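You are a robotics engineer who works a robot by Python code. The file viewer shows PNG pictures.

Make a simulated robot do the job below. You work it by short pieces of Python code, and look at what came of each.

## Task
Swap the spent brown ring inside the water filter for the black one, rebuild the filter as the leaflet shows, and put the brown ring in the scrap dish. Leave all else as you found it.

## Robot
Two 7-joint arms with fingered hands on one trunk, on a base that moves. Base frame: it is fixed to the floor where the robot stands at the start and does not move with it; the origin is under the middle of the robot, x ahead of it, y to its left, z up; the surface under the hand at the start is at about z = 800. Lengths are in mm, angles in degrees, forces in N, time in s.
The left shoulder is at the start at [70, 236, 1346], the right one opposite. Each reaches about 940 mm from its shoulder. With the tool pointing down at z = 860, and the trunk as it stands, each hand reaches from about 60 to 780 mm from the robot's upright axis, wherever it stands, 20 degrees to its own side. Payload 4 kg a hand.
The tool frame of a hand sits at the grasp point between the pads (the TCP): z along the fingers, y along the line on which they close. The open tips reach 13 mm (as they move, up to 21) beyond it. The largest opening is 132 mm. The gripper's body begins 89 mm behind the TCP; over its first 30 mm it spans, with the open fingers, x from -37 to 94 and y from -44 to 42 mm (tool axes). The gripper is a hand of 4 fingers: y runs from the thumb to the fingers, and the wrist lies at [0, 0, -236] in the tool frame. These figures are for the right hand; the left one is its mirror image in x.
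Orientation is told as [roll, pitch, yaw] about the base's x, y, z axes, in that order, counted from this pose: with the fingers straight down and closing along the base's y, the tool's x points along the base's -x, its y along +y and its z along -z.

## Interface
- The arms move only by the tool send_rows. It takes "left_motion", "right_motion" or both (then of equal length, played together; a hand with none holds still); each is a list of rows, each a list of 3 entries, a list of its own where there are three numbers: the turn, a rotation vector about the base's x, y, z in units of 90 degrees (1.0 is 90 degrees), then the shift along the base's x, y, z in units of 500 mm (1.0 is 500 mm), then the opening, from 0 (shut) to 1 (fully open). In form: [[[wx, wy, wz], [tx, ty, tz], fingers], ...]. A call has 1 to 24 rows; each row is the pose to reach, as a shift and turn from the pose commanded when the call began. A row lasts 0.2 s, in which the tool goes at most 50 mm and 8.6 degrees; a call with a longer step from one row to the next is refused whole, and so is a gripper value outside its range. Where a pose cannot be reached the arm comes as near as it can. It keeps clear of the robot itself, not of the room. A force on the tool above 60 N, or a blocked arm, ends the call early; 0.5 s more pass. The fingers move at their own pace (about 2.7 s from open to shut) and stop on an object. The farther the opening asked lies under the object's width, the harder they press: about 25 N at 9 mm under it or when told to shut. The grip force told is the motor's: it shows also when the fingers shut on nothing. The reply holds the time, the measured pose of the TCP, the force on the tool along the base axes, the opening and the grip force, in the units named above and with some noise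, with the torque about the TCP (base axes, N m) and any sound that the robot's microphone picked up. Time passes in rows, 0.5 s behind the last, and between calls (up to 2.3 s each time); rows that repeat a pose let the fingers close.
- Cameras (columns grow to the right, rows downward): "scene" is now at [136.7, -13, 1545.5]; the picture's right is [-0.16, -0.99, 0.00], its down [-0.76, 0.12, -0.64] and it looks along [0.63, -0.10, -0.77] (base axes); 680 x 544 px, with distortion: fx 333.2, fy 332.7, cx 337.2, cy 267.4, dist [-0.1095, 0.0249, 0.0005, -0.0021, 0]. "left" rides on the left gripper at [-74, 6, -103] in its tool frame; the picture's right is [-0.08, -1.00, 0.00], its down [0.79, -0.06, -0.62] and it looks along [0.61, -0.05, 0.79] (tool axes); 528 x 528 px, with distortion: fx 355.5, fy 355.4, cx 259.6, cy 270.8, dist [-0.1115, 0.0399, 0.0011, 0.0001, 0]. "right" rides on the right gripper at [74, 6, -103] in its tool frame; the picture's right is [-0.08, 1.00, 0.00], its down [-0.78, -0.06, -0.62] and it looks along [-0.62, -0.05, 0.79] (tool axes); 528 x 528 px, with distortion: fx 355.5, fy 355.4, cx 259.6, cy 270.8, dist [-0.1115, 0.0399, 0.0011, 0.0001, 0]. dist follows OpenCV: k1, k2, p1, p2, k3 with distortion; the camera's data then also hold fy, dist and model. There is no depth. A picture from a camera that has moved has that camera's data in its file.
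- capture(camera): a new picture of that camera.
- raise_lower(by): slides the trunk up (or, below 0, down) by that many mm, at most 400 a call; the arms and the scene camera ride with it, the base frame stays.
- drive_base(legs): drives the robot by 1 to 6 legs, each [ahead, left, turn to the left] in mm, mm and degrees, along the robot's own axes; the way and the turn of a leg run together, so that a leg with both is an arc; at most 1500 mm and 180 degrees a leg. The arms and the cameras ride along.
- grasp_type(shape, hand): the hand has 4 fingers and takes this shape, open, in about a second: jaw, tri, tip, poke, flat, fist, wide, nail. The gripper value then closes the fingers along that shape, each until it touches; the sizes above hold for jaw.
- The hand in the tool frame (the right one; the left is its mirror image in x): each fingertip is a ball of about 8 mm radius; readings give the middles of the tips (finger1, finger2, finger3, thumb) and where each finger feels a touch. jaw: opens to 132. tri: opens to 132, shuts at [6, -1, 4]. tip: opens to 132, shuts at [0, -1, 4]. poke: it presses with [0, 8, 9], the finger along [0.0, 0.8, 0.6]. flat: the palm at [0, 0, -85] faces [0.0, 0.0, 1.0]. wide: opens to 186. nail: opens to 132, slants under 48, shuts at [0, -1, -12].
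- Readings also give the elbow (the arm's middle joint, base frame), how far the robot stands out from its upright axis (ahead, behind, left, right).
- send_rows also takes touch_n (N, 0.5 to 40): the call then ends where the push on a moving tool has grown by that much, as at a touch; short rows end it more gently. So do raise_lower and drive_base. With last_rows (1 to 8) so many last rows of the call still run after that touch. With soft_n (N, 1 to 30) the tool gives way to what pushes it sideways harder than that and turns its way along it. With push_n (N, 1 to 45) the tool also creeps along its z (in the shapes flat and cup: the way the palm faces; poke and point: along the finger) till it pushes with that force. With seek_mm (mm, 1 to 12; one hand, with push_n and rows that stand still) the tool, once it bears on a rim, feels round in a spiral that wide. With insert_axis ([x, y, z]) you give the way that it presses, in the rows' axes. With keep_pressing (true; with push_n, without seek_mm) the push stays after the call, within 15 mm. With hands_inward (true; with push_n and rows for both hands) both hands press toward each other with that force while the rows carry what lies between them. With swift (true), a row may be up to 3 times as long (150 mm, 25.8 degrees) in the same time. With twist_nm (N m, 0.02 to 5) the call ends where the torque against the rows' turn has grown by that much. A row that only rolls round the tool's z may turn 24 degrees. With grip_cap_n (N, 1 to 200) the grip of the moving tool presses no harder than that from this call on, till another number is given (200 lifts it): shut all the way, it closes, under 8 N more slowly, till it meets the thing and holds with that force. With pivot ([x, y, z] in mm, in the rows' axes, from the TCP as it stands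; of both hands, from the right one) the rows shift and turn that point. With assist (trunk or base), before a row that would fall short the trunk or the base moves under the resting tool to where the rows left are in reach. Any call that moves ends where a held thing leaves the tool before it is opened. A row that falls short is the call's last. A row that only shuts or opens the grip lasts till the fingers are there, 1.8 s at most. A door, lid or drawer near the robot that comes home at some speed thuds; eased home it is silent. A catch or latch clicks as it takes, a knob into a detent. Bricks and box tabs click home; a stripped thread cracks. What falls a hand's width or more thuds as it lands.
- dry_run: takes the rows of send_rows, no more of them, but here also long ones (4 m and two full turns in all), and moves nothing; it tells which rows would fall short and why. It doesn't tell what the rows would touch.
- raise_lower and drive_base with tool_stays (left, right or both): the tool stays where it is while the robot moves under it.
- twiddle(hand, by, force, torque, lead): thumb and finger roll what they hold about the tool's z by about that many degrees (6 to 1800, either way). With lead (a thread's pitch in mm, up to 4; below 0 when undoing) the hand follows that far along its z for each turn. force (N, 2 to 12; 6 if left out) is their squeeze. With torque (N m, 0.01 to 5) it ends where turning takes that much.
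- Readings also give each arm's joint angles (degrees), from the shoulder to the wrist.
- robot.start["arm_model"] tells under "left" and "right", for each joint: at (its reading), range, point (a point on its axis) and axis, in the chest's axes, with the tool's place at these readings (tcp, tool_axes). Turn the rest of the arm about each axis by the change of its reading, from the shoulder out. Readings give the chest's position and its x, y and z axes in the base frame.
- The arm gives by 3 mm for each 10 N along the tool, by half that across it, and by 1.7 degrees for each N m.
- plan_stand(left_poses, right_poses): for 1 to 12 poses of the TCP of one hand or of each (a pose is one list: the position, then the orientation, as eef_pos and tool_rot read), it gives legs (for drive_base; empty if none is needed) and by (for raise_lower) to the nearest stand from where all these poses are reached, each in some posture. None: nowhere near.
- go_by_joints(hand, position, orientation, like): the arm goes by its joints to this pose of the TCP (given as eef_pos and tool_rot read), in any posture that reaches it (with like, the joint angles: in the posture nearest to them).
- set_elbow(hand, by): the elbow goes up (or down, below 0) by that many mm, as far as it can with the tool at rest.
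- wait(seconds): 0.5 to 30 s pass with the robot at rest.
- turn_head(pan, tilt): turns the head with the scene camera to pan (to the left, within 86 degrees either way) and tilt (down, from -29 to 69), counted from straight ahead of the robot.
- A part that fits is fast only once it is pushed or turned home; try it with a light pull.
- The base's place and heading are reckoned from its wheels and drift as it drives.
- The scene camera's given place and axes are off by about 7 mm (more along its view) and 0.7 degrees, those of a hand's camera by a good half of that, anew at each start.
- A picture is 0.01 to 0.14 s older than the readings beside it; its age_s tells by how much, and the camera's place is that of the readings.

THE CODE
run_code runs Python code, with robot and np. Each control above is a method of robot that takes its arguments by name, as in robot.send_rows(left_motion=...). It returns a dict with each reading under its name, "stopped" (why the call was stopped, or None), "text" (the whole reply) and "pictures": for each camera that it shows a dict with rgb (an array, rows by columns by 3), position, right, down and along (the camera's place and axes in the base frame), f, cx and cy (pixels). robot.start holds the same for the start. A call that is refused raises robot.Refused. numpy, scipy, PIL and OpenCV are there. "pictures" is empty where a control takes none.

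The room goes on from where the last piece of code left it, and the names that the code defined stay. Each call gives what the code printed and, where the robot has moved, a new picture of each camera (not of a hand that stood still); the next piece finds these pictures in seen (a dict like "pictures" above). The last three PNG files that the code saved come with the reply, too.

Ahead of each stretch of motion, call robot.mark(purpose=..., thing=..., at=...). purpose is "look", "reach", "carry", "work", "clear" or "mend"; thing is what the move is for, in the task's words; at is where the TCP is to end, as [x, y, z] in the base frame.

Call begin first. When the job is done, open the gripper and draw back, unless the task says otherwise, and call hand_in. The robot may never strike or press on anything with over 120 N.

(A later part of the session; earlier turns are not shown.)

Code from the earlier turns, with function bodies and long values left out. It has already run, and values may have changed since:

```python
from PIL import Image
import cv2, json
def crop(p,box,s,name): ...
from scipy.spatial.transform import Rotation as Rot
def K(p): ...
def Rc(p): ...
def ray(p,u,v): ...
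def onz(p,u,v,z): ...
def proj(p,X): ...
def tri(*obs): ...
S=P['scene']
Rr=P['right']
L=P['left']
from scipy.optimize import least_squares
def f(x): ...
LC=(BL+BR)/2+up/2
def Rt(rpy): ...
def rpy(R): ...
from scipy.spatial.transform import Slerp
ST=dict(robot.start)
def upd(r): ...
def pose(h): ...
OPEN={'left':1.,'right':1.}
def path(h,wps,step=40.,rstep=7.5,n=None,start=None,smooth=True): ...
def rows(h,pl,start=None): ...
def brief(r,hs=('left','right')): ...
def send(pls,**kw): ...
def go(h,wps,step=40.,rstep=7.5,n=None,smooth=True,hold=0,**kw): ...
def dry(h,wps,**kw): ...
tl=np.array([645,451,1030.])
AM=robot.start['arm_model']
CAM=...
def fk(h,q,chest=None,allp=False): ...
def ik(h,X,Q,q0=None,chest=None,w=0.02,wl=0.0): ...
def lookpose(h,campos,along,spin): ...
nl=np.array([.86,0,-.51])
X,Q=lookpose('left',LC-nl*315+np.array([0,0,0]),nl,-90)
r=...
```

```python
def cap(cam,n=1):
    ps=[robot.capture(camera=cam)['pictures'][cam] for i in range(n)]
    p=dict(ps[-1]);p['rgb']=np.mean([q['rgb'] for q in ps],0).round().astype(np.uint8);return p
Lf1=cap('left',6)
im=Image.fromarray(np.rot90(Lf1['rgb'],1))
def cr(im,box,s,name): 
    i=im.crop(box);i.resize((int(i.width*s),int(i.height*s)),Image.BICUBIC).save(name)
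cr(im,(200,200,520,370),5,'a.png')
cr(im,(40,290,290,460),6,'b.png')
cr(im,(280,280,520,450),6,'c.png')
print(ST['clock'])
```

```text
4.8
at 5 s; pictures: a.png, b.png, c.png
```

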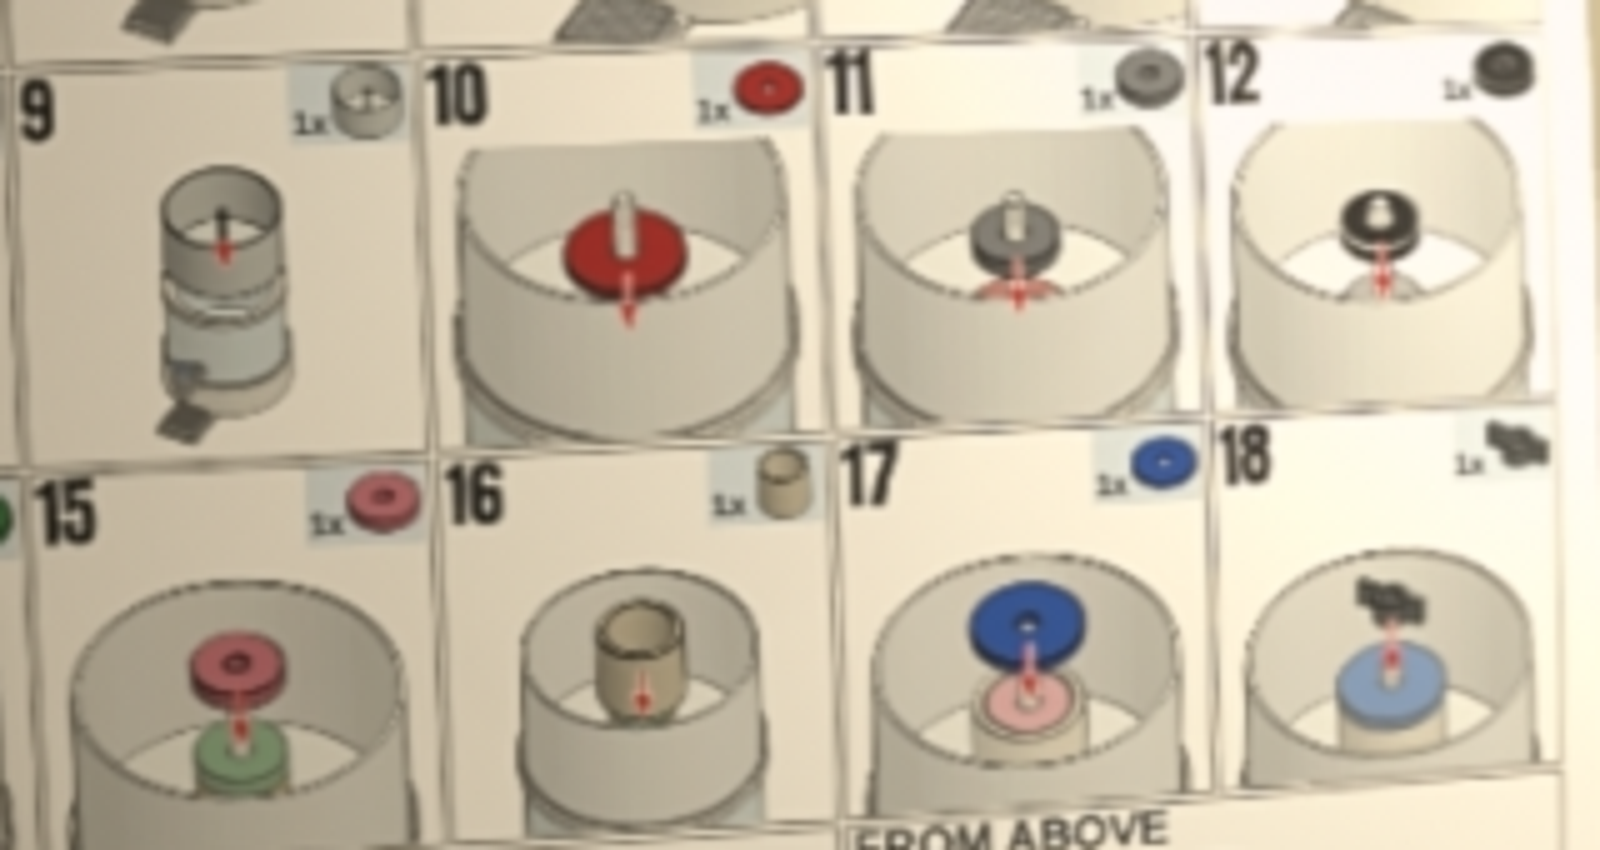

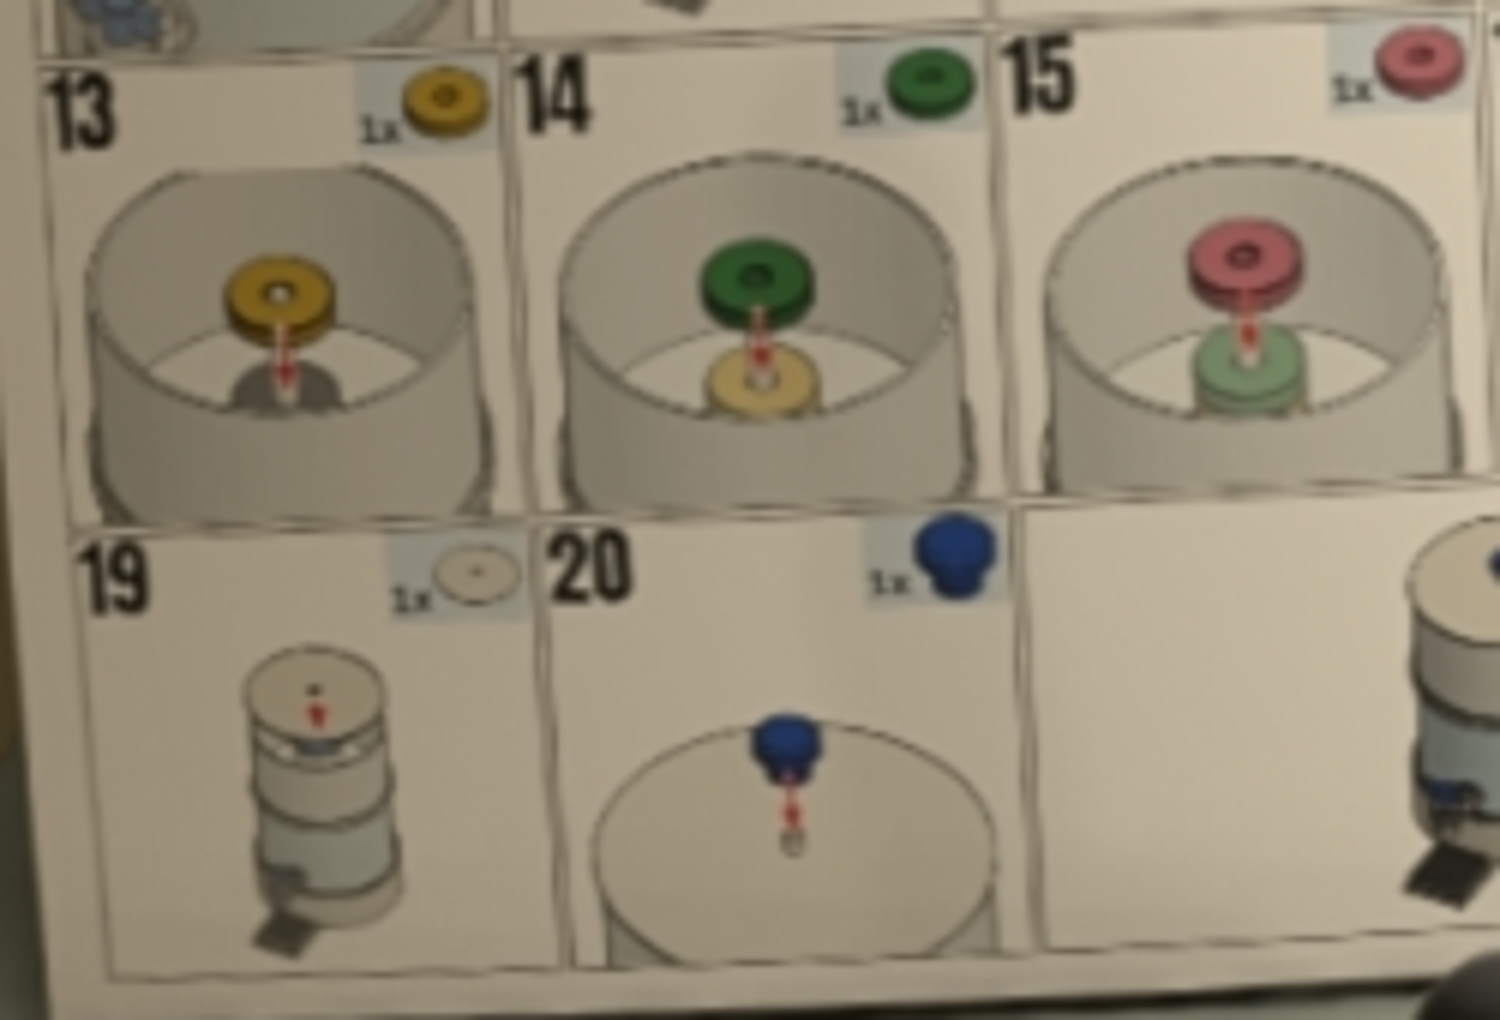

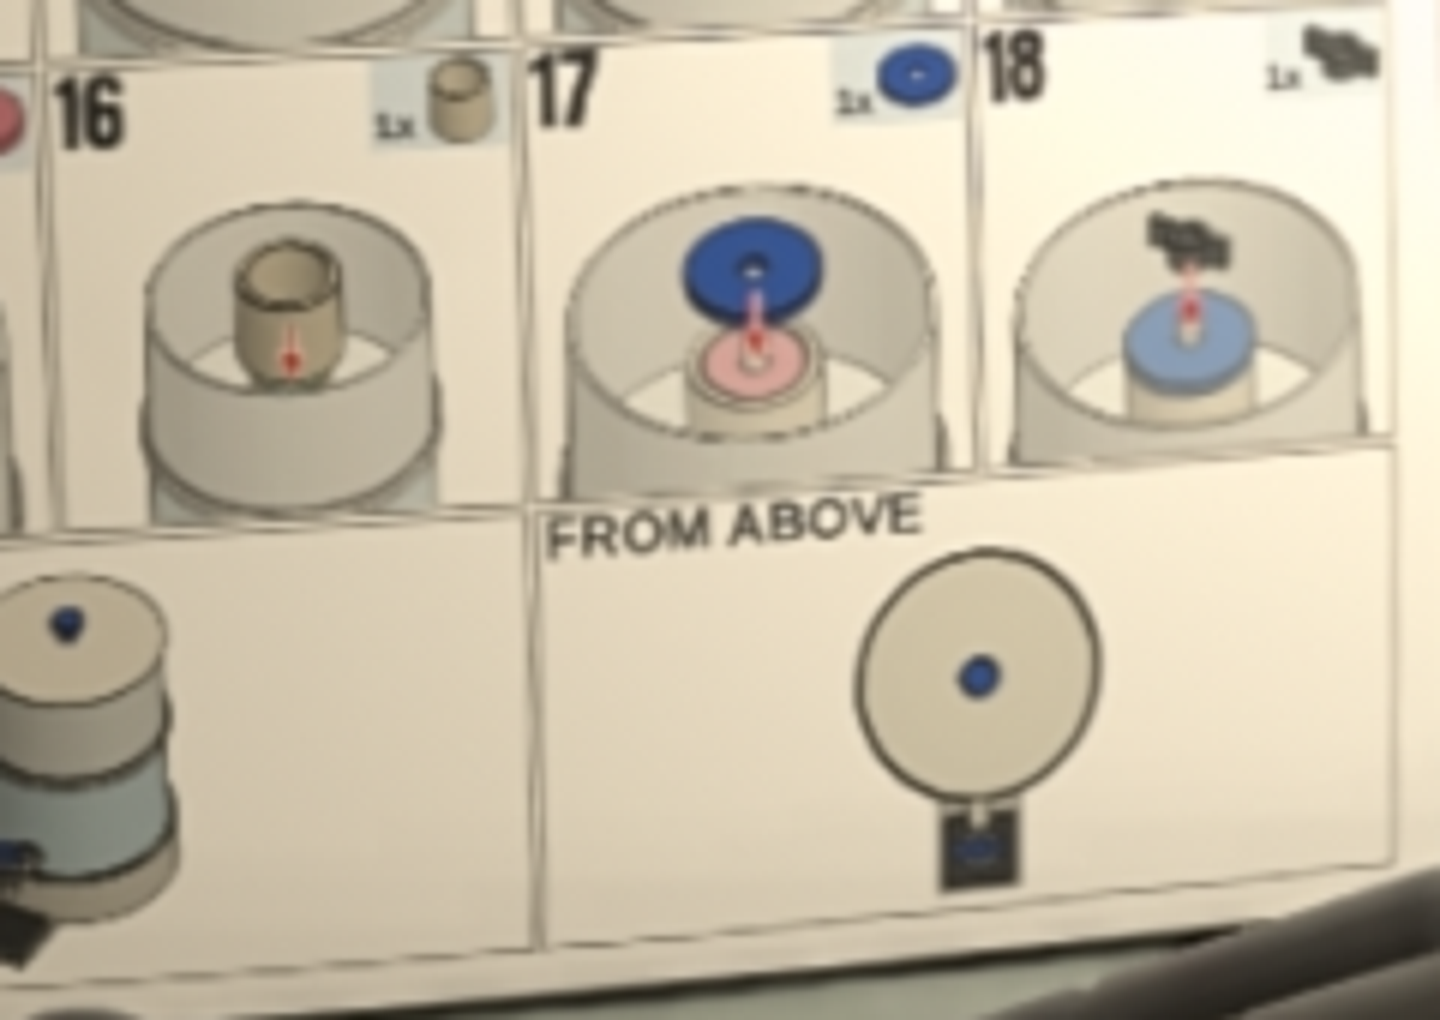

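```python
for u,v in ((5,114),(150,112),(300,113),(450,119),(520,123)): print('edge L',onz(L,u,v,800))
for u,v in ((26,21),(100,8),(163,342),(400,323),(80,165)): print('edge R',onz(Rr,u,v,800))
def c2(pts,o,s): return [(o[0]+(a+.5)/s-.5,o[1]+(b+.5)/s-.5) for a,b in pts]
def cres(p,pts,c,r,z): return [np.linalg.norm(onz(p,u,v,z)[:2]-c)-r for u,v in pts]
lid=c2([(90,268),(541,232),(335,107),(305,405),(150,160),(480,150),(160,365),(450,362)],(200,160),4.5)
colS=c2([(140,430),(549,410),(345,582),(200,535),(490,530)],(200,160),4.5)
basS=c2([(193,600),(562,570),(270,715),(500,695)],(200,160),4.5)
botS=c2([(340,780),(270,750),(500,735)],(200,160),4.5)
botR=c2([(92,690),(130,560),(230,430),(330,370)],(320,0),4)
basR=c2([(128,740),(160,620),(250,505),(400,405),(700,450),(755,500),(160,890)],(320,0),4)
colR=c2([(240,1030),(270,880),(380,735),(520,630),(700,560),(830,543),(280,1170)],(320,0),4)
def f(x):
    c=x[:2]
    return np.r_[cres(S,lid,c,x[2],x[3]),cres(S,colS,c,x[4],x[5]),cres(Rr,colR,c,x[4],x[5]),cres(S,basS,c,x[6],x[7]),cres(Rr,basR,c,x[6],x[7]),cres(S,botS,c,x[6],800),cres(Rr,botR,c,x[6],800)]
r=least_squares(f,[645,35,95,1130,100,1000,100,860]);print(r.x,r.fun)
AX=r.x[:2]
def onaxis(p,u,v,c):
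    o,d=ray(p,u,v);t=np.dot(c-o[:2],d[:2])/np.dot(d[:2],d[:2]);return o+d*t
print('knob top',onaxis(S,*c2([(307,186)],(200,160),4.5)[0],AX),'knob foot',onaxis(S,*c2([(314,235)],(200,160),4.5)[0],AX))
print('red front',onaxis(S,*c2([(350,462)],(200,160),4.5)[0],AX-[30,0]))
print('black',[onz(Rr,u,v,812) for u,v in c2([(256,1165),(190,1165),(248,1211),(250,1120)],(320,0),4)])
for yaw in (0,45,90):
    print(yaw,robot.plan_stand(right_poses=[[880,17,812,0,0,yaw],[645,35,1200,0,0,yaw],[645,35,1050,0,0,yaw],[671,-345,830,0,0,yaw]])['text'])
```

```text
edge L [385.9 524.6 800. ]
edge L [397.5 321.1 800. ]
edge L [410.3 121.5 800. ]
edge L [424.2 -84.5 800. ]
edge L [ 430.8 -187.   800. ]
edge R [ 444.2 -427.3  800. ]
edge R [ 441.6 -338.3  800. ]
edge R [ 990.9 -399.   800. ]
edge R [973.8  69.8 800. ]
edge R [ 617.5 -426.8  800. ]
[ 656.8   40.6   98.8 1106.8  102.2  990.8  103.2  854. ] [-1.9  3.4 -0.6  1.5  3.7 -3.1 -5.9  2.8  1.1 -0.5  1.2 -5.3  3.  -0.2
  1.6  0.2 -0.5 -1.2 -0.5  1.1  2.8  1.1  1.   3.9 -2.  -0.6 -1.2  1.1
 -0.1  3.3 -1.5 -0.3 -0.8 -3.4 -1.1 -2.5 -0.3  0.6]
knob top [ 657.1   37.5 1136.6] knob foot [ 657.    38.6 1109.2]
red front [626.8  40.2 989.6]
black [array([876.5,  20.8, 812. ]), array([874.1,  -8.3, 812. ]), array([903.8,  21. , 812. ]), array([850.8,  14.7, 812. ])]
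0 legs: [[75.0, 0.0, 0.0], [0.0, 0.0, 60.0]]
by: -200.0
45 legs: [[75.0, 0.0, 0.0], [0.0, 0.0, 60.0]]
by: -200.0
90 legs: [[75.0, 0.0, 0.0], [0.0, 0.0, 60.0]]
by: -200.0
at 5 s; pictures: scene
```

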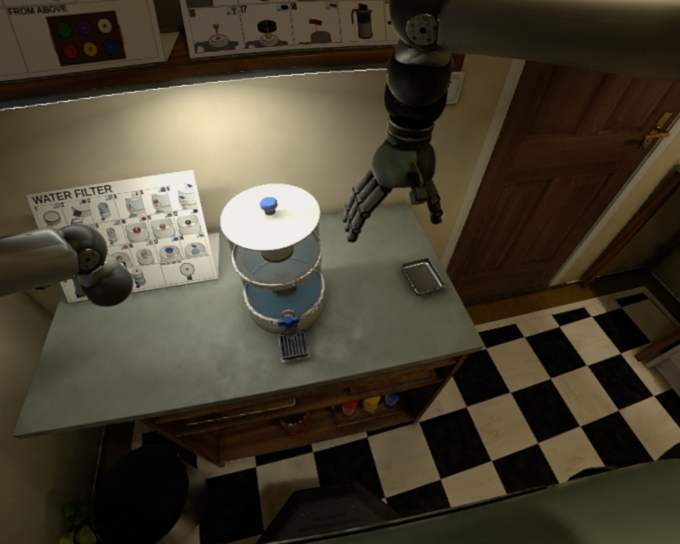

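```python
S2=cap('scene',6)
im=Image.fromarray((255*(S2['rgb']/255.)**.55).astype(np.uint8))
cr(im,(40,340,520,544),3.2,'a.png')
im=Image.fromarray((255*(L['rgb']/255.)**.6).astype(np.uint8))
cr(im,(0,90,528,460),2.8,'b.png')
```

```text
at 5 s; pictures: a.png, b.png
```

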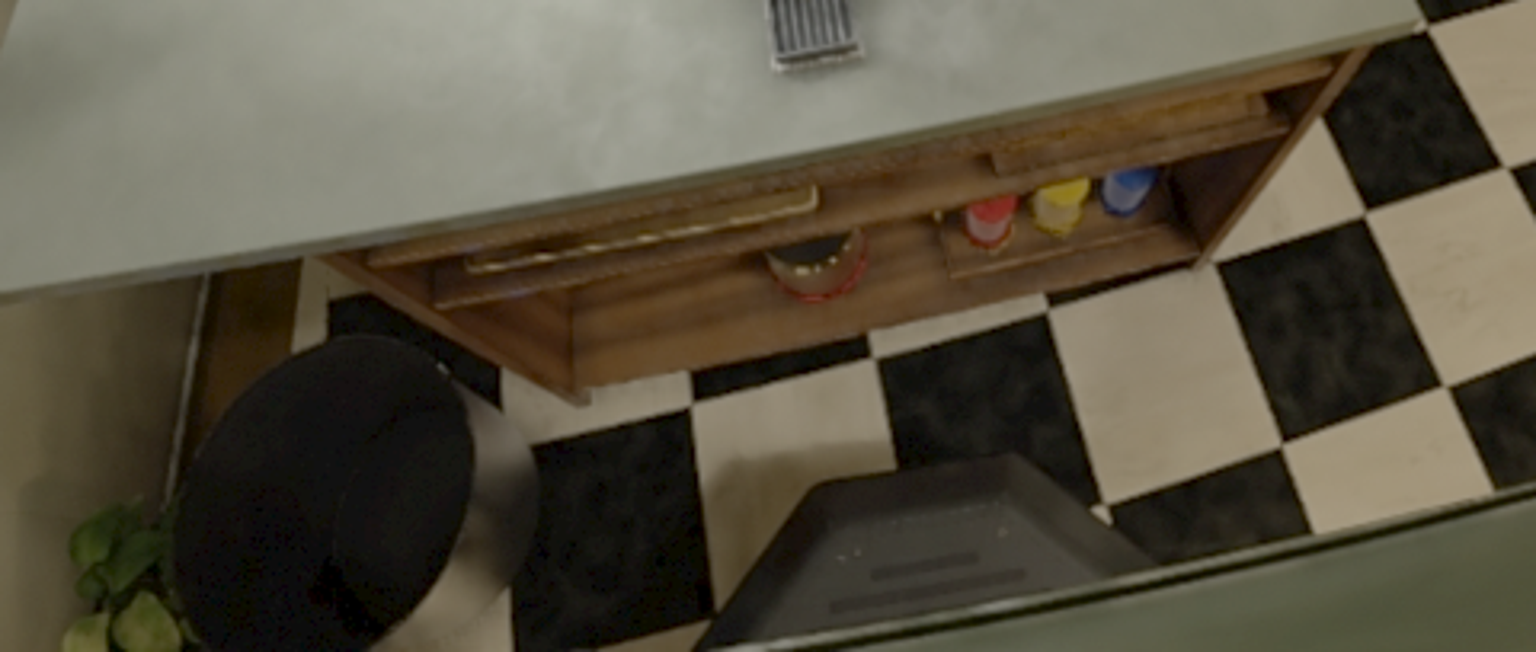

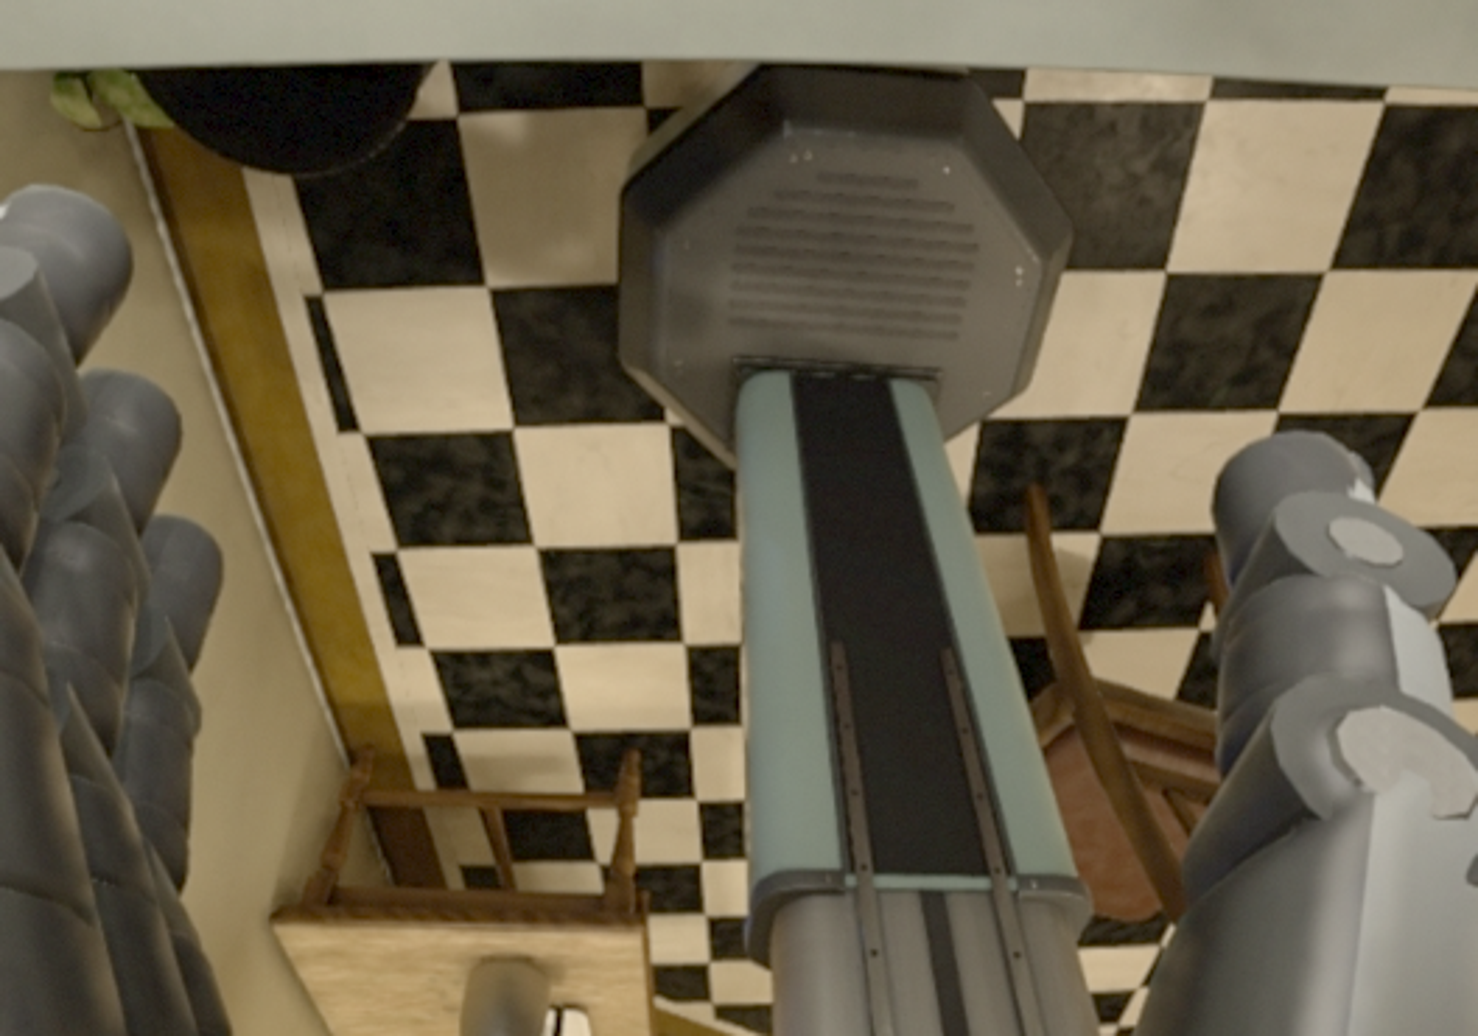

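```python
for n,pt,z in (('cabL',(585,403),0),('cabR',(1200,268),0),('binR',(535,500),0),('basefr',(820,483),150),('basefr',(1015,455),150)):
    print(n,onz(S2,*c2([pt],(40,340),3.2)[0],z))
for z in (500,600): print('bin rim',z,onz(S2,*c2([(473,470)],(40,340),3.2)[0],z),onz(S2,*c2([(175,560)],(40,340),3.2)[0],z))
print('chair',onz(L,*c2([(1035,490)],(0,90),2.8)[0],0),onz(L,*c2([(1215,560)],(0,90),2.8)[0],0))
for pt in ((622,190),(1072,235),(762,66),(968,72),(620,360),(1030,385)): print(onz(L,*c2([pt],(0,90),2.8)[0],120))
def tobase(X,Q,b):
    Rz=Rot.from_euler('z',b[2],degrees=True).as_matrix()
    return Rz.T@(np.array(X,float)-[b[0],b[1],0]),Rz.T@Q,Rz
def segd(a,b,c=AX,r=98,zt=1107):
    d=[]
    for t in np.linspace(0,1,40):
        p=a+(b-a)*t; d.append(np.hypot(max(0,np.linalg.norm(p[:2]-c)-r),max(0,p[2]-zt)))
    return round(min(d))
def test(b,items,dz=0):
    for h,X,yaw in items:
        x,Q,Rz=tobase(X,Rt([0,0,yaw]),b);ch=[3.7,.3,1345+dz]
        q,e=ik(h,x,Q,q0=[90,50,-100,70,-60,0,0],chest=ch,w=.01,wl=1.5)
        pts=[Rz@p+[b[0],b[1],0] for p in fk(h,q,ch,True)[2]]
        print('  ',h,X,yaw,q,round(e,1),'elbow',pts[3],'clear',segd(pts[3],pts[5]),segd(pts[1],pts[3]))
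it=[('right',[877,17,812],60),('right',[657,40,1015],90),('right',[657,40,1170],90),('right',[671,-345,830],60),('right',[520,-200,810],60),('left',[657,40,1170],130),('left',[560,330,830],130)]
for b in ((150,-60,30),(150,-30,20),(125,-60,38)):
    print(b);test(b,it)
```

```text
cabL [417.  423.1   0. ]
cabR [ 457.3 -415.5    0. ]
binR [311.3 483.5  -0. ]
basefr [268.  114.3 150. ]
basefr [ 261.2 -108.1  150. ]
bin rim 500 [284.6 378.  500. ] [244.8 626.5 500. ]
bin rim 600 [270.4 340.7 600. ] [234.5 565.4 600. ]
chair [-410.5 -395.7    0. ] [-535.9 -763.     0. ]
[ 84.  278.8 120. ]
[  75.  -283.5  120. ]
[242.4 124.2 120. ]
[ 257.2 -110.   120. ]
[-153.1  277.2  120. ]
[-145.4 -286.3  120. ]
(150, -60, 30)
   right [877, 17, 812] 60 [  75.9   12.  -128.3   26.4  -55.7   27.9   -2. ] 0.1 elbow [ 636.9 -106.1 1242.6] clear 49 145
   right [657, 40, 1015] 90 [ 109.2   32.7 -119.4  110.   -67.1    8.9   14.9] 0.0 elbow [ 665.2 -224.8 1431.9] clear 144 351
   right [657, 40, 1170] 90 [ 132.1   31.1 -121.8  111.   -70.    30.1   15.2] 0.0 elbow [ 615.2 -244.  1541.7] clear 299 400
   right [671, -345, 830] 60 [ 52.9  88.4 -92.6 106.9 -51.7 -11.6 -15.5] 0.0 elbow [ 528.1 -513.5 1319.6] clear 288 405
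   right [520, -200, 810] 60 [ 49.4  71.5 -98.3 128.1 -56.4 -37.3  15.9] 0.0 elbow [ 576.4 -454.7 1251.2] clear 179 386
   left [657, 40, 1170] 130 [ 126.8  -20.1 -116.4   69.2  -64.    45.9   11.8] 0.0 elbow [ 391.3  183.3 1523.9] clear 299 460
   left [560, 330, 830] 130 [  79.7   20.6 -111.9   76.1  -63.    -3.5  -23.4] 0.0 elbow [ 328.3  424.7 1273.5] clear 207 440
(150, -30, 20)
   right [877, 17, 812] 60 [  74.    -1.9 -147.    16.8  -45.    42.5    6.6] 7.3 elbow [ 591.7  -89.6 1224.2] clear 26 126
   right [657, 40, 1015] 90 [ 108.5   23.1 -118.4  104.6  -65.6   11.3    9.7] 0.0 elbow [ 632.  -223.1 1435.8] clear 144 359
   right [657, 40, 1170] 90 [ 130.    22.2 -119.6  105.6  -67.7   31.9   10. ] 0.0 elbow [ 579.8 -236.9 1546.8] clear 299 416
   right [671, -345, 830] 60 [ 62.7  77.3 -96.1 100.1 -58.4 -11.2 -20.1] 0.0 elbow [ 496.3 -507.9 1293.6] clear 288 424
   right [520, -200, 810] 60 [  57.4   64.6 -102.3  124.1  -60.2  -33.9   11.7] 0.0 elbow [ 534.5 -460.7 1244.9] clear 179 403
   left [657, 40, 1170] 130 [ 126.3  -10.1 -115.2   78.9  -65.2   41.    20.1] 0.0 elbow [ 427.2  227.1 1533.8] clear 299 457
   left [560, 330, 830] 130 [  78.9   33.5 -111.    89.1  -62.8   -8.8  -14.8] 0.0 elbow [ 356.9  474.2 1275.4] clear 207 454
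(125, -60, 38)
   right [877, 17, 812] 60 [  74.5   24.8 -117.    29.4  -59.5   20.5   -8.3] 0.0 elbow [ 643.6 -106.3 1244.2] clear 51 146
   right [657, 40, 1015] 90 [ 110.2   45.5 -120.8  112.7  -69.9    6.9   12.6] 0.0 elbow [ 663.7 -228.1 1421.2] clear 144 342
   right [657, 40, 1170] 90 [ 135.5   42.1 -126.5  113.6  -74.1   28.2   12.8] 0.0 elbow [ 618.1 -245.1 1528.4] clear 299 388
   right [671, -345, 830] 60 [ 47.8  96.3 -94.3 105.5 -43.9  -7.  -16. ] 0.0 elbow [ 533.5 -482.1 1348.6] clear 288 395
   right [520, -200, 810] 60 [ 42.3  81.5 -95.1 128.4 -47.7 -35.1  11.3] 0.0 elbow [ 574.9 -437.4 1282.8] clear 179 378
   left [657, 40, 1170] 130 [ 119.8  -23.  -105.3   62.4  -70.    35.1    2.5] 29.9 elbow [ 348.7  206.3 1491.1] clear 297 459
   left [560, 330, 830] 130 [  78.4    3.3 -112.3   56.4  -64.6    2.5  -32.1] 0.0 elbow [ 306.9  369.7 1263.5] clear 207 413
at 5 s; pictures: none, as the robot has not moved
```

```python
it=[('right',[877,17,812],70),('right',[657,40,1015],90),('right',[657,40,1170],90),('right',[671,-345,830],60),('right',[520,-200,810],60),('left',[657,40,1170],130),('left',[560,300,830],130)]
for b,dz in (((135,-120,45),0),((135,-200,48),0),((125,-130,60),0),((125,-200,65),0),((125,-130,60),60),((125,-130,15),0)):
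    print(b,dz);test(b,it,dz)
print(ST['stands out'])
```

```text
(135, -120, 45) 0
   right [877, 17, 812] 70 [  73.6   31.4 -109.6   35.4  -61.5   13.6  -15. ] 0.0 elbow [ 669.7 -138.5 1247.1] clear 67 162
   right [657, 40, 1015] 90 [ 110.2   46.4 -120.8  112.3  -70.2    6.9   18.3] 0.0 elbow [ 690.7 -226.5 1419.9] clear 144 342
   right [657, 40, 1170] 90 [ 135.7   42.8 -127.   113.1  -74.5   28.1   18.5] 0.0 elbow [ 647.8 -247.7 1527. ] clear 299 389
   right [671, -345, 830] 60 [ 45.   99.7 -96.6 112.3 -39.3 -10.5  -7.9] 0.0 elbow [ 580.4 -499.2 1362.5] clear 288 396
   right [520, -200, 810] 60 [ 41.6  78.5 -95.6 130.6 -49.4 -39.   22.7] 0.0 elbow [ 631.8 -428.8 1268.8] clear 179 370
   left [657, 40, 1170] 130 [ 119.7  -23.  -105.2   62.4  -68.9   34.7   -3.9] 33.7 elbow [ 324.8  171.8 1490.4] clear 296 463
   left [560, 300, 830] 130 [  77.1   -6.9 -114.1   41.6  -65.3    7.5  -42.1] 0.0 elbow [ 300.   278.9 1256.1] clear 179 363
(135, -200, 48) 0
   right [877, 17, 812] 70 [  75.5   18.9 -138.3   23.6  -47.8   38.1    4.2] 0.1 elbow [ 638.2 -131.4 1238.8] clear 54 152
   right [657, 40, 1015] 90 [ 108.6   38.  -120.4  102.   -68.7   10.4   20. ] 0.0 elbow [ 686.7 -227.1 1422.8] clear 144 354
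   right [657, 40, 1170] 90 [ 131.8   34.5 -126.8  102.8  -72.3   30.3   19.9] 0.0 elbow [ 645.  -248.3 1531.9] clear 299 416
   right [671, -345, 830] 60 [ 47.3  94.7 -94.3 115.2 -44.9 -15.1   2.1] 0.0 elbow [ 615.5 -539.4 1341.9] clear 288 433
   right [520, -200, 810] 60 [  52.4   67.2 -100.5  127.8  -59.   -37.9   39.2] 0.0 elbow [ 669.2 -419.2 1241.3] clear 179 374
   left [657, 40, 1170] 130 [ 120.7  -23.  -113.2   57.7  -65.7   40.8  -11.3] 29.8 elbow [ 308.2  102.1 1492.3] clear 296 463
   left [560, 300, 830] 130 [  75.9  -17.8 -147.    19.6  -50.3   40.2  -38. ] 2.7 elbow [ 304.   156.6 1240.2] clear 176 304
(125, -130, 60) 0
   right [877, 17, 812] 70 [  68.4   57.9 -100.6   53.5  -59.7    7.3  -11.3] 0.0 elbow [ 700.8 -159.  1262.5] clear 83 188
   right [657, 40, 1015] 90 [ 111.7   71.3 -119.3  120.5  -79.1    1.5   17.7] 0.0 elbow [ 707.3 -232.7 1382. ] clear 144 312
   right [657, 40, 1170] 90 [ 152.2   62.6 -140.6  121.6  -84.    24.8   18.3] 0.0 elbow [ 674.5 -247.6 1491.1] clear 299 357
   right [671, -345, 830] 60 [  31.8  109.8 -107.5  112.4  -15.3   -4.8   -4.7] 0.0 elbow [ 627.5 -404.4 1416.6] clear 288 363
   right [520, -200, 810] 60 [ 28.6  92.1 -99.4 133.  -24.7 -38.3  15.6] 0.0 elbow [ 667.  -358.7 1327.2] clear 179 336
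   left [657, 40, 1170] 130 [117.4 -23.  -98.2  71.5 -56.9  25.3  -3.9] 88.5 elbow [ 235.2  203.5 1483. ] clear 288 516
   left [560, 300, 830] 130 [  48.3  -23.   -30.5   29.6  -35.9  -74.1 -127.9] 18.6 elbow [ 211.8  190.5 1156.9] clear 184 375
(125, -200, 65) 0
   right [877, 17, 812] 70 [  68.8   54.5 -101.8   45.8  -60.1   10.5   -9.5] 0.0 elbow [ 695.9 -159.5 1257.3] clear 81 184
   right [657, 40, 1015] 90 [ 111.7   67.6 -120.4  114.3  -77.4    3.3   20. ] 0.0 elbow [ 713.4 -230.4 1389.1] clear 144 323
   right [657, 40, 1170] 90 [ 146.3   60.2 -137.   114.9  -84.    24.3   20. ] 0.0 elbow [ 683.9 -246.8 1491.7] clear 299 373
   right [671, -345, 830] 60 [  33.   109.2 -106.5  116.   -17.4   -8.7    2.1] 0.0 elbow [ 650.7 -429.1 1413. ] clear 288 385
   right [520, -200, 810] 60 [ 33.2  87.3 -96.9 132.8 -35.1 -39.5  29.4] 0.0 elbow [ 690.3 -362.5 1303.8] clear 179 342
   left [657, 40, 1170] 130 [115.9 -23.  -99.   67.9 -56.9  24.5 -12.6] 94.0 elbow [ 207.3  145.5 1475. ] clear 286 517
   left [560, 300, 830] 130 [  77.2  -23.  -128.9   31.1  -46.5   17.9  -46.4] 60.6 elbow [ 210.   165.4 1257.5] clear 203 396
(125, -130, 60) 60
   right [877, 17, 812] 70 [ 60.6  49.6 -99.3  39.2 -54.5  11.2 -15.2] 0.0 elbow [ 682.1 -124.8 1278.8] clear 73 185
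   right [657, 40, 1015] 90 [  96.6   70.8 -113.   116.8  -74.    -5.5   14.8] 0.0 elbow [ 710.1 -224.5 1409.6] clear 144 341
   right [657, 40, 1170] 90 [ 137.1   68.1 -131.6  122.7  -84.    15.1   19.3] 0.0 elbow [ 693.9 -242.3 1502.3] clear 299 391
   right [671, -345, 830] 60 [  21.9   98.8 -105.1  104.    -7.1   -5.7   -1.6] 0.0 elbow [ 656.4 -376.2 1424.3] clear 288 396
   right [520, -200, 810] 60 [ 22.5  83.5 -98.3 122.8 -18.  -37.6  12.2] 0.0 elbow [ 670.5 -339.2 1338.7] clear 179 352
   left [657, 40, 1170] 130 [104.7 -23.  -95.1  70.6 -62.7  13.1 -10.7] 89.8 elbow [ 246.9  223.5 1480.4] clear 288 512
   left [560, 300, 830] 130 [  68.9  -23.  -124.3   27.9  -49.9   10.1  -48. ] 45.7 elbow [ 235.   212.4 1277.4] clear 198 396
(125, -130, 15) 0
   right [877, 17, 812] 70 [  73.2  -12.1 -147.    14.6  -36.6   35.6    5.2] 59.1 elbow [ 532.7 -172.1 1222.9] clear 36 188
   right [657, 40, 1015] 90 [ 104.8   -0.8 -117.7   76.2  -66.1   20.8    2.7] 0.0 elbow [ 571.7 -220.5 1419.7] clear 144 359
   right [657, 40, 1170] 90 [ 125.    -2.1 -120.8   77.6  -66.3   40.8    3.7] 0.0 elbow [ 525.  -225.5 1530.7] clear 299 457
   right [671, -345, 830] 60 [  74.3   55.7 -105.3   94.3  -62.3  -10.8   -7.9] 0.0 elbow [ 525.4 -545.8 1277.6] clear 288 498
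   right [520, -200, 810] 60 [  71.8   38.1 -112.3  113.   -63.6  -25.9   26.6] 0.0 elbow [ 565.6 -454.  1242.9] clear 179 426
   left [657, 40, 1170] 130 [ 125.8    5.8 -121.1   84.4  -66.9   37.9   11.5] 0.0 elbow [ 410.4  199.2 1535.7] clear 299 451
   left [560, 300, 830] 130 [  77.7   43.4 -108.3   82.8  -62.3   -5.7  -25.4] 0.0 elbow [ 329.9  393.4 1277.1] clear 179 416
[727.0, 288.0, 563.0, 467.0]
at 5 s; pictures: none, as the robot has not moved
```

```python
QL=Rt([0,0,130])
wp=[([650,300,1165],Rt([-30,-8,127]),.8),([657,40,1195],QL,.55)]
r=dry('left',wp)
if 'every row' in r['text']:
    robot.mark(purpose='reach',thing='lid knob of the water filter',at=[657,40,1126])
    r=go('left',wp)
    Lk=cap('left',3);S3=cap('scene',3)
```

```text
14 every row is in reach
left fingertips at the last pose, as now bent (base frame): [[586.0, 10.0, 1189.0], [601.0, -8.0, 1189.0], [616.0, -25.0, 1189.0], [715.0, 89.0, 1190.0]]
t 8.9 stopped None
left eef_pos=[657.7, 37.2, 1194.3] tool_rot=[0.2, -0.2, 130.1] ft_force=[0.2, 0.2, -0.5] torque=[0.03, 0.03, -0.01] gripper_width=72.0 grip_force=0.0 joint angles=[121.1, -7.9, -134.8, 50.1, -72.8, 54.3, 3.8] elbow=[370.5, 165.2, 1503.1]
left joints allow a turn about the tool's z of: [190.0, -170.0] | chest position: [5.8, -1.1, 1344.0]
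at 9 s; pictures: scene, left
```

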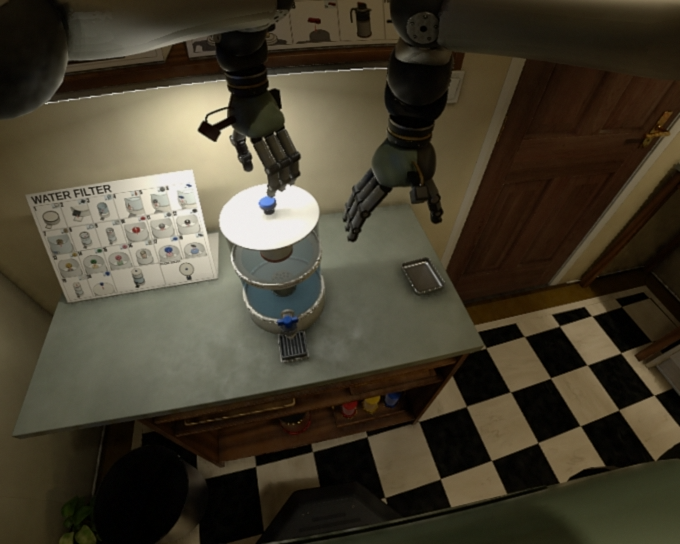

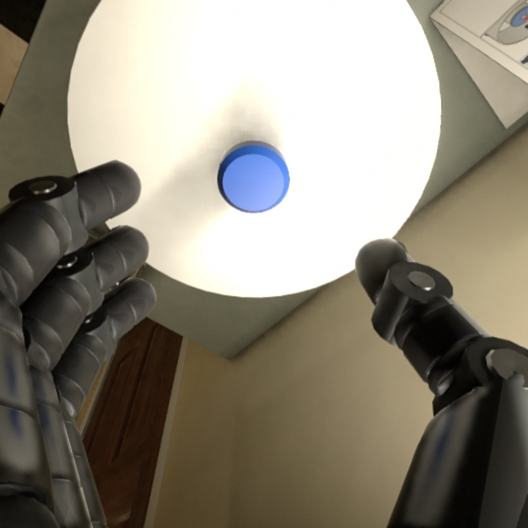

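```python
from scipy.ndimage import map_coordinates, gaussian_filter
def circ(c,r,z,a): return np.stack([c[0]+r*np.cos(a),c[1]+r*np.sin(a),np.full(len(a),z)],1)
def edges(p,c,r,z,angs=None,w=4,thr=4,sig=.8):
    a=np.radians(np.arange(0,360,5) if angs is None else np.array(angs,float))
    uv=proj(p,circ(c,r,z,a));uv2=proj(p,circ(c,r,z,a+.01));t=uv2-uv;nn=np.stack([t[:,1],-t[:,0]],1);nn/=np.linalg.norm(nn,axis=1)[:,None]
    im=gaussian_filter(p['rgb'].astype(float),(sig,sig,0));s=np.arange(-w,w+.01,.25);out=[]
    H,W=im.shape[:2]
    for q,n_ in zip(uv,nn):
        if not(w+1<q[0]<W-w-2 and w+1<q[1]<H-w-2): continue
        xy=q[None]+s[:,None]*n_[None]
        v=np.stack([map_coordinates(im[...,k],[xy[:,1],xy[:,0]],order=3,prefilter=False) for k in range(3)],1)
        g=np.linalg.norm(np.gradient(v,.25,axis=0),axis=1);i=g.argmax()
        if g[i]>thr and 0<i<len(s)-1:
            d=(g[i-1]-g[i+1])/(2*(g[i-1]-2*g[i]+g[i+1])); out.append(q+n_*(s[i]+.25*d))
    return np.array(out)
def onzs(p,uv,z):
    n=cv2.undistortPointsIter(np.array(uv,float)[:,None],K(p),np.array(p['dist']),None,None,(3,30,1e-9))[:,0]
    d=np.c_[n,np.ones(len(n))]@Rc(p).T;o=np.array(p['position']);return o+d*((z-o[2])/d[:,2])[:,None]
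def fitc(p,uv,z,r=None,fs=.4):
    X=onzs(p,uv,z)[:,:2];c0=X.mean(0)
    A=np.c_[2*X,np.ones(len(X))];s=np.linalg.lstsq(A,(X**2).sum(1),rcond=None)[0];c0=s[:2];r0=np.sqrt(s[2]+c0@c0)
    if r is None: q=least_squares(lambda x:np.linalg.norm(X-x[:2],axis=1)-x[2],[*c0,r0],loss='cauchy',f_scale=fs);x=q.x
    else: q=least_squares(lambda x:np.linalg.norm(X-x[:2],axis=1)-r,c0,loss='cauchy',f_scale=fs);x=np.r_[q.x,r]
    return x,float(np.median(abs(q.fun)).round(2))
def fitz(p,uv,r,x0,fs=.4):
    q=least_squares(lambda x:np.linalg.norm(onzs(p,uv,x[2])[:,:2]-x[:2],axis=1)-r,x0,loss='cauchy',f_scale=fs);return q.x,float(np.median(abs(q.fun)).round(2))
def track(p,pts,z,angs=None,w=3,thr=4):
    x,_=fitc(p,pts,z)
    for ww in (w+1,w):
        uv=edges(p,x[:2],x[2],z,angs,ww,thr);x,e=fitc(p,uv,z)
    return uv,x,e
def show(p,box,s,name,circs=(),pts=(),gam=1.):
    im=Image.fromarray((255*(p['rgb']/255.)**gam).astype(np.uint8)).crop(box);im=np.array(im.resize((int(im.width*s),int(im.height*s)),Image.BICUBIC))
    T=lambda uv:((np.array(uv)+.5-box[:2])*s-.5)
    for c in circs:
        for q in T(proj(p,circ(c[:2],c[2],c[3],np.radians(np.arange(0,360,6))))): cv2.circle(im,(int(round(q[0])),int(round(q[1]))),1,(255,0,255),-1)
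    for q in pts:
        q=T(q);cv2.circle(im,(int(round(q[0])),int(round(q[1]))),2,(0,255,0),-1)
    Image.fromarray(im).save(name)
uL,x,e=track(Lk,[(67,105),(441,105),(254,297),(99,3),(408,3),(400,230)],1107);print(x,e)
uS,x,e=track(S,lid,1107,w=2);print(x,e)
kL,x,e=track(Lk,[(223,183),(286,183),(254,154),(254,211)],1137,w=2);print(x,e)
for z in (1095,1100,1105,1110,1115): print(z,fitc(Lk,uL,z),fitc(S,uS,z))
for z in (1125,1130,1135,1140,1145): print(z,fitc(Lk,kL,z),onz(S,*c2([(307,186)],(200,160),4.5)[0],z))
show(Lk,(190,110,320,240),8,'a.png',pts=kL)
show(S3,(180,40,330,260),5,'b.png',gam=.7)
```

```text
[651.8  38.9 101.5] 0.09
[656.   38.7  99.2] 0.4
[653.2  38.1  15.4] 0.17
1095 (array([654.8,  35.6, 107.9]), 0.09) (array([670.3,  40.1, 102. ]), 0.41)
1100 (array([653.6,  36.9, 105.2]), 0.09) (array([664.3,  39.6, 100.8]), 0.4)
1105 (array([652.3,  38.3, 102.5]), 0.09) (array([658.4,  39. ,  99.7]), 0.4)
1110 (array([651.1,  39.7,  99.9]), 0.09) (array([652.5,  38.4,  98.6]), 0.39)
1115 (array([649.9,  41.1,  97.2]), 0.08) (array([646.6,  37.8,  97.4]), 0.39)
1125 (array([656.8,  34.1,  16.6]), 0.18) [ 671.9   38.9 1125. ]
1130 (array([655.3,  35.7,  16.1]), 0.17) [ 665.5   38.3 1130. ]
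1135 (array([653.8,  37.4,  15.6]), 0.17) [ 659.1   37.7 1135. ]
1140 (array([652.3,  39.1,  15.1]), 0.16) [ 652.8   37.1 1140. ]
1145 (array([650.8,  40.7,  14.7]), 0.16) [ 646.4   36.5 1145. ]
at 9 s; pictures: a.png, b.png
```

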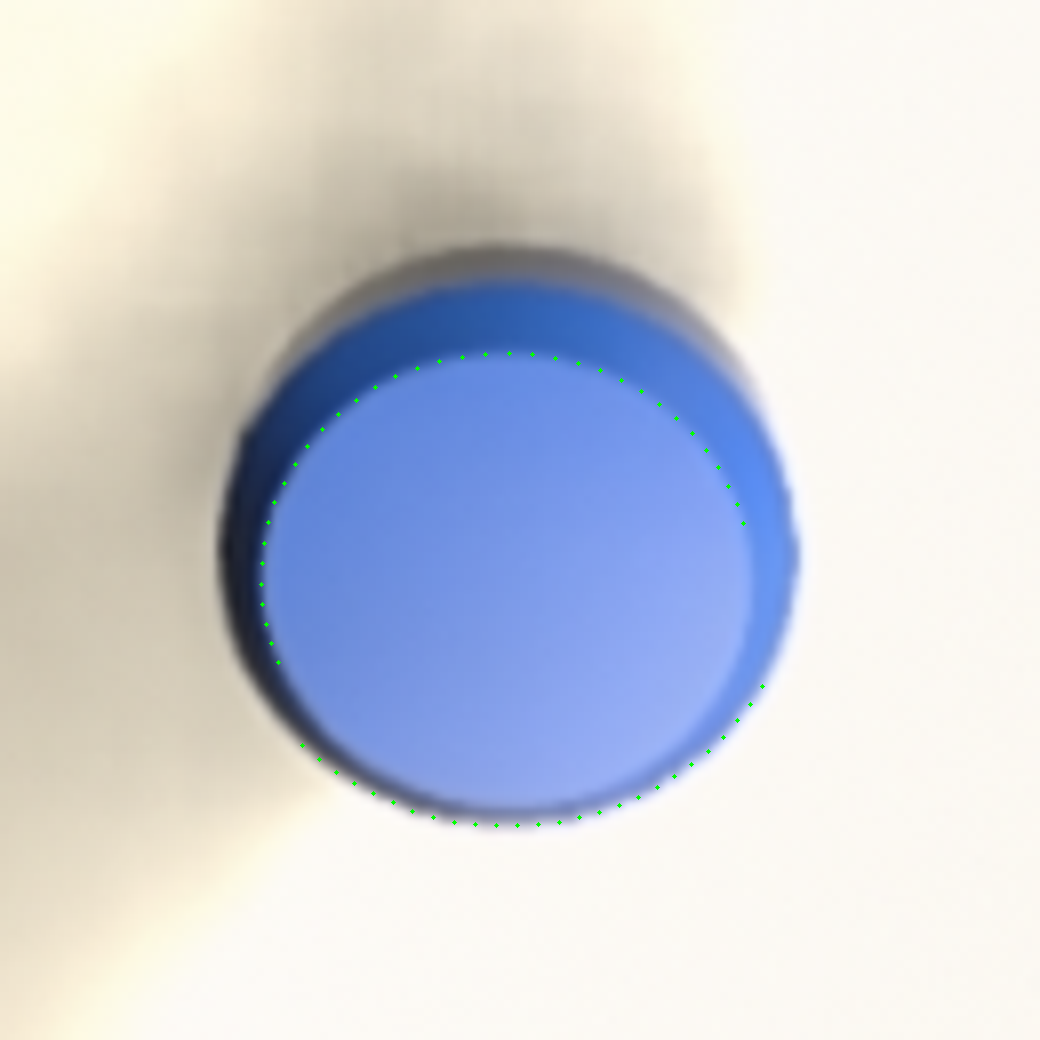

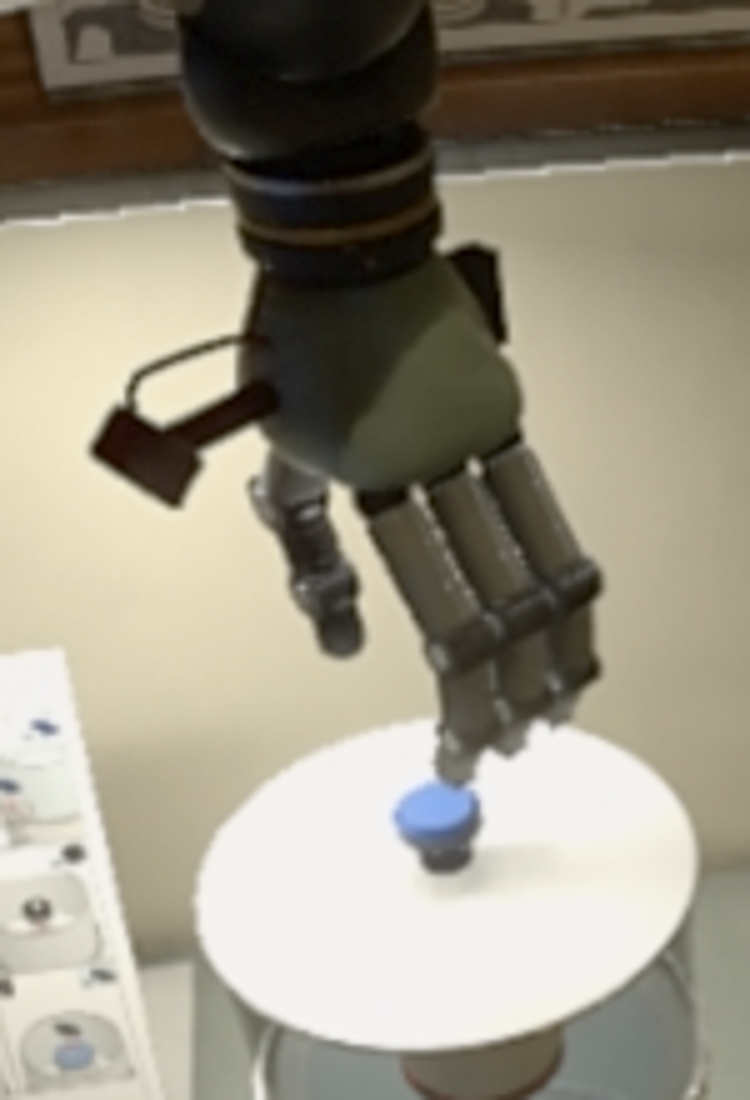

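```python
print(ST['left_fingertips'])
robot.mark(purpose='reach',thing='lid knob of the water filter',at=[651.5,39.5,1135])
KN=np.array([651.5,39.5,1135.])
r=go('left',[(KN,QL,.42)],step=20)
print(ST['left_fingertips'])
Lk2=cap('left',2)
show(Lk2,(100,120,440,400),4,'a.png',circs=[(651.5,39.5,15,1141)])
```

```text
[[-23.0, 43.4, 4.7], [0.3, 44.2, 4.8], [23.6, 43.7, 5.1], [-0.3, -46.2, 4.0]]
t 11.0 stopped None
left eef_pos=[652.4, 42.1, 1134.5] tool_rot=[0.0, 0.1, 130.2] ft_force=[-0.3, 1.0, 0.6] torque=[0.03, -0.01, 0.02] gripper_width=54.1 grip_force=0.1 joint angles=[116.3, -2.5, -128.4, 57.9, -69.8, 42.4, 9.3] elbow=[388.7, 195.0, 1478.1]
left joints allow a turn about the tool's z of: [200.0, -170.0] | chest position: [6.0, -1.2, 1344.0]
[[-22.9, 35.1, 4.8], [0.0, 34.9, 5.1], [23.6, 35.4, 4.7], [0.5, -37.1, 3.8]]
at 11 s; pictures: scene, left, a.png
```

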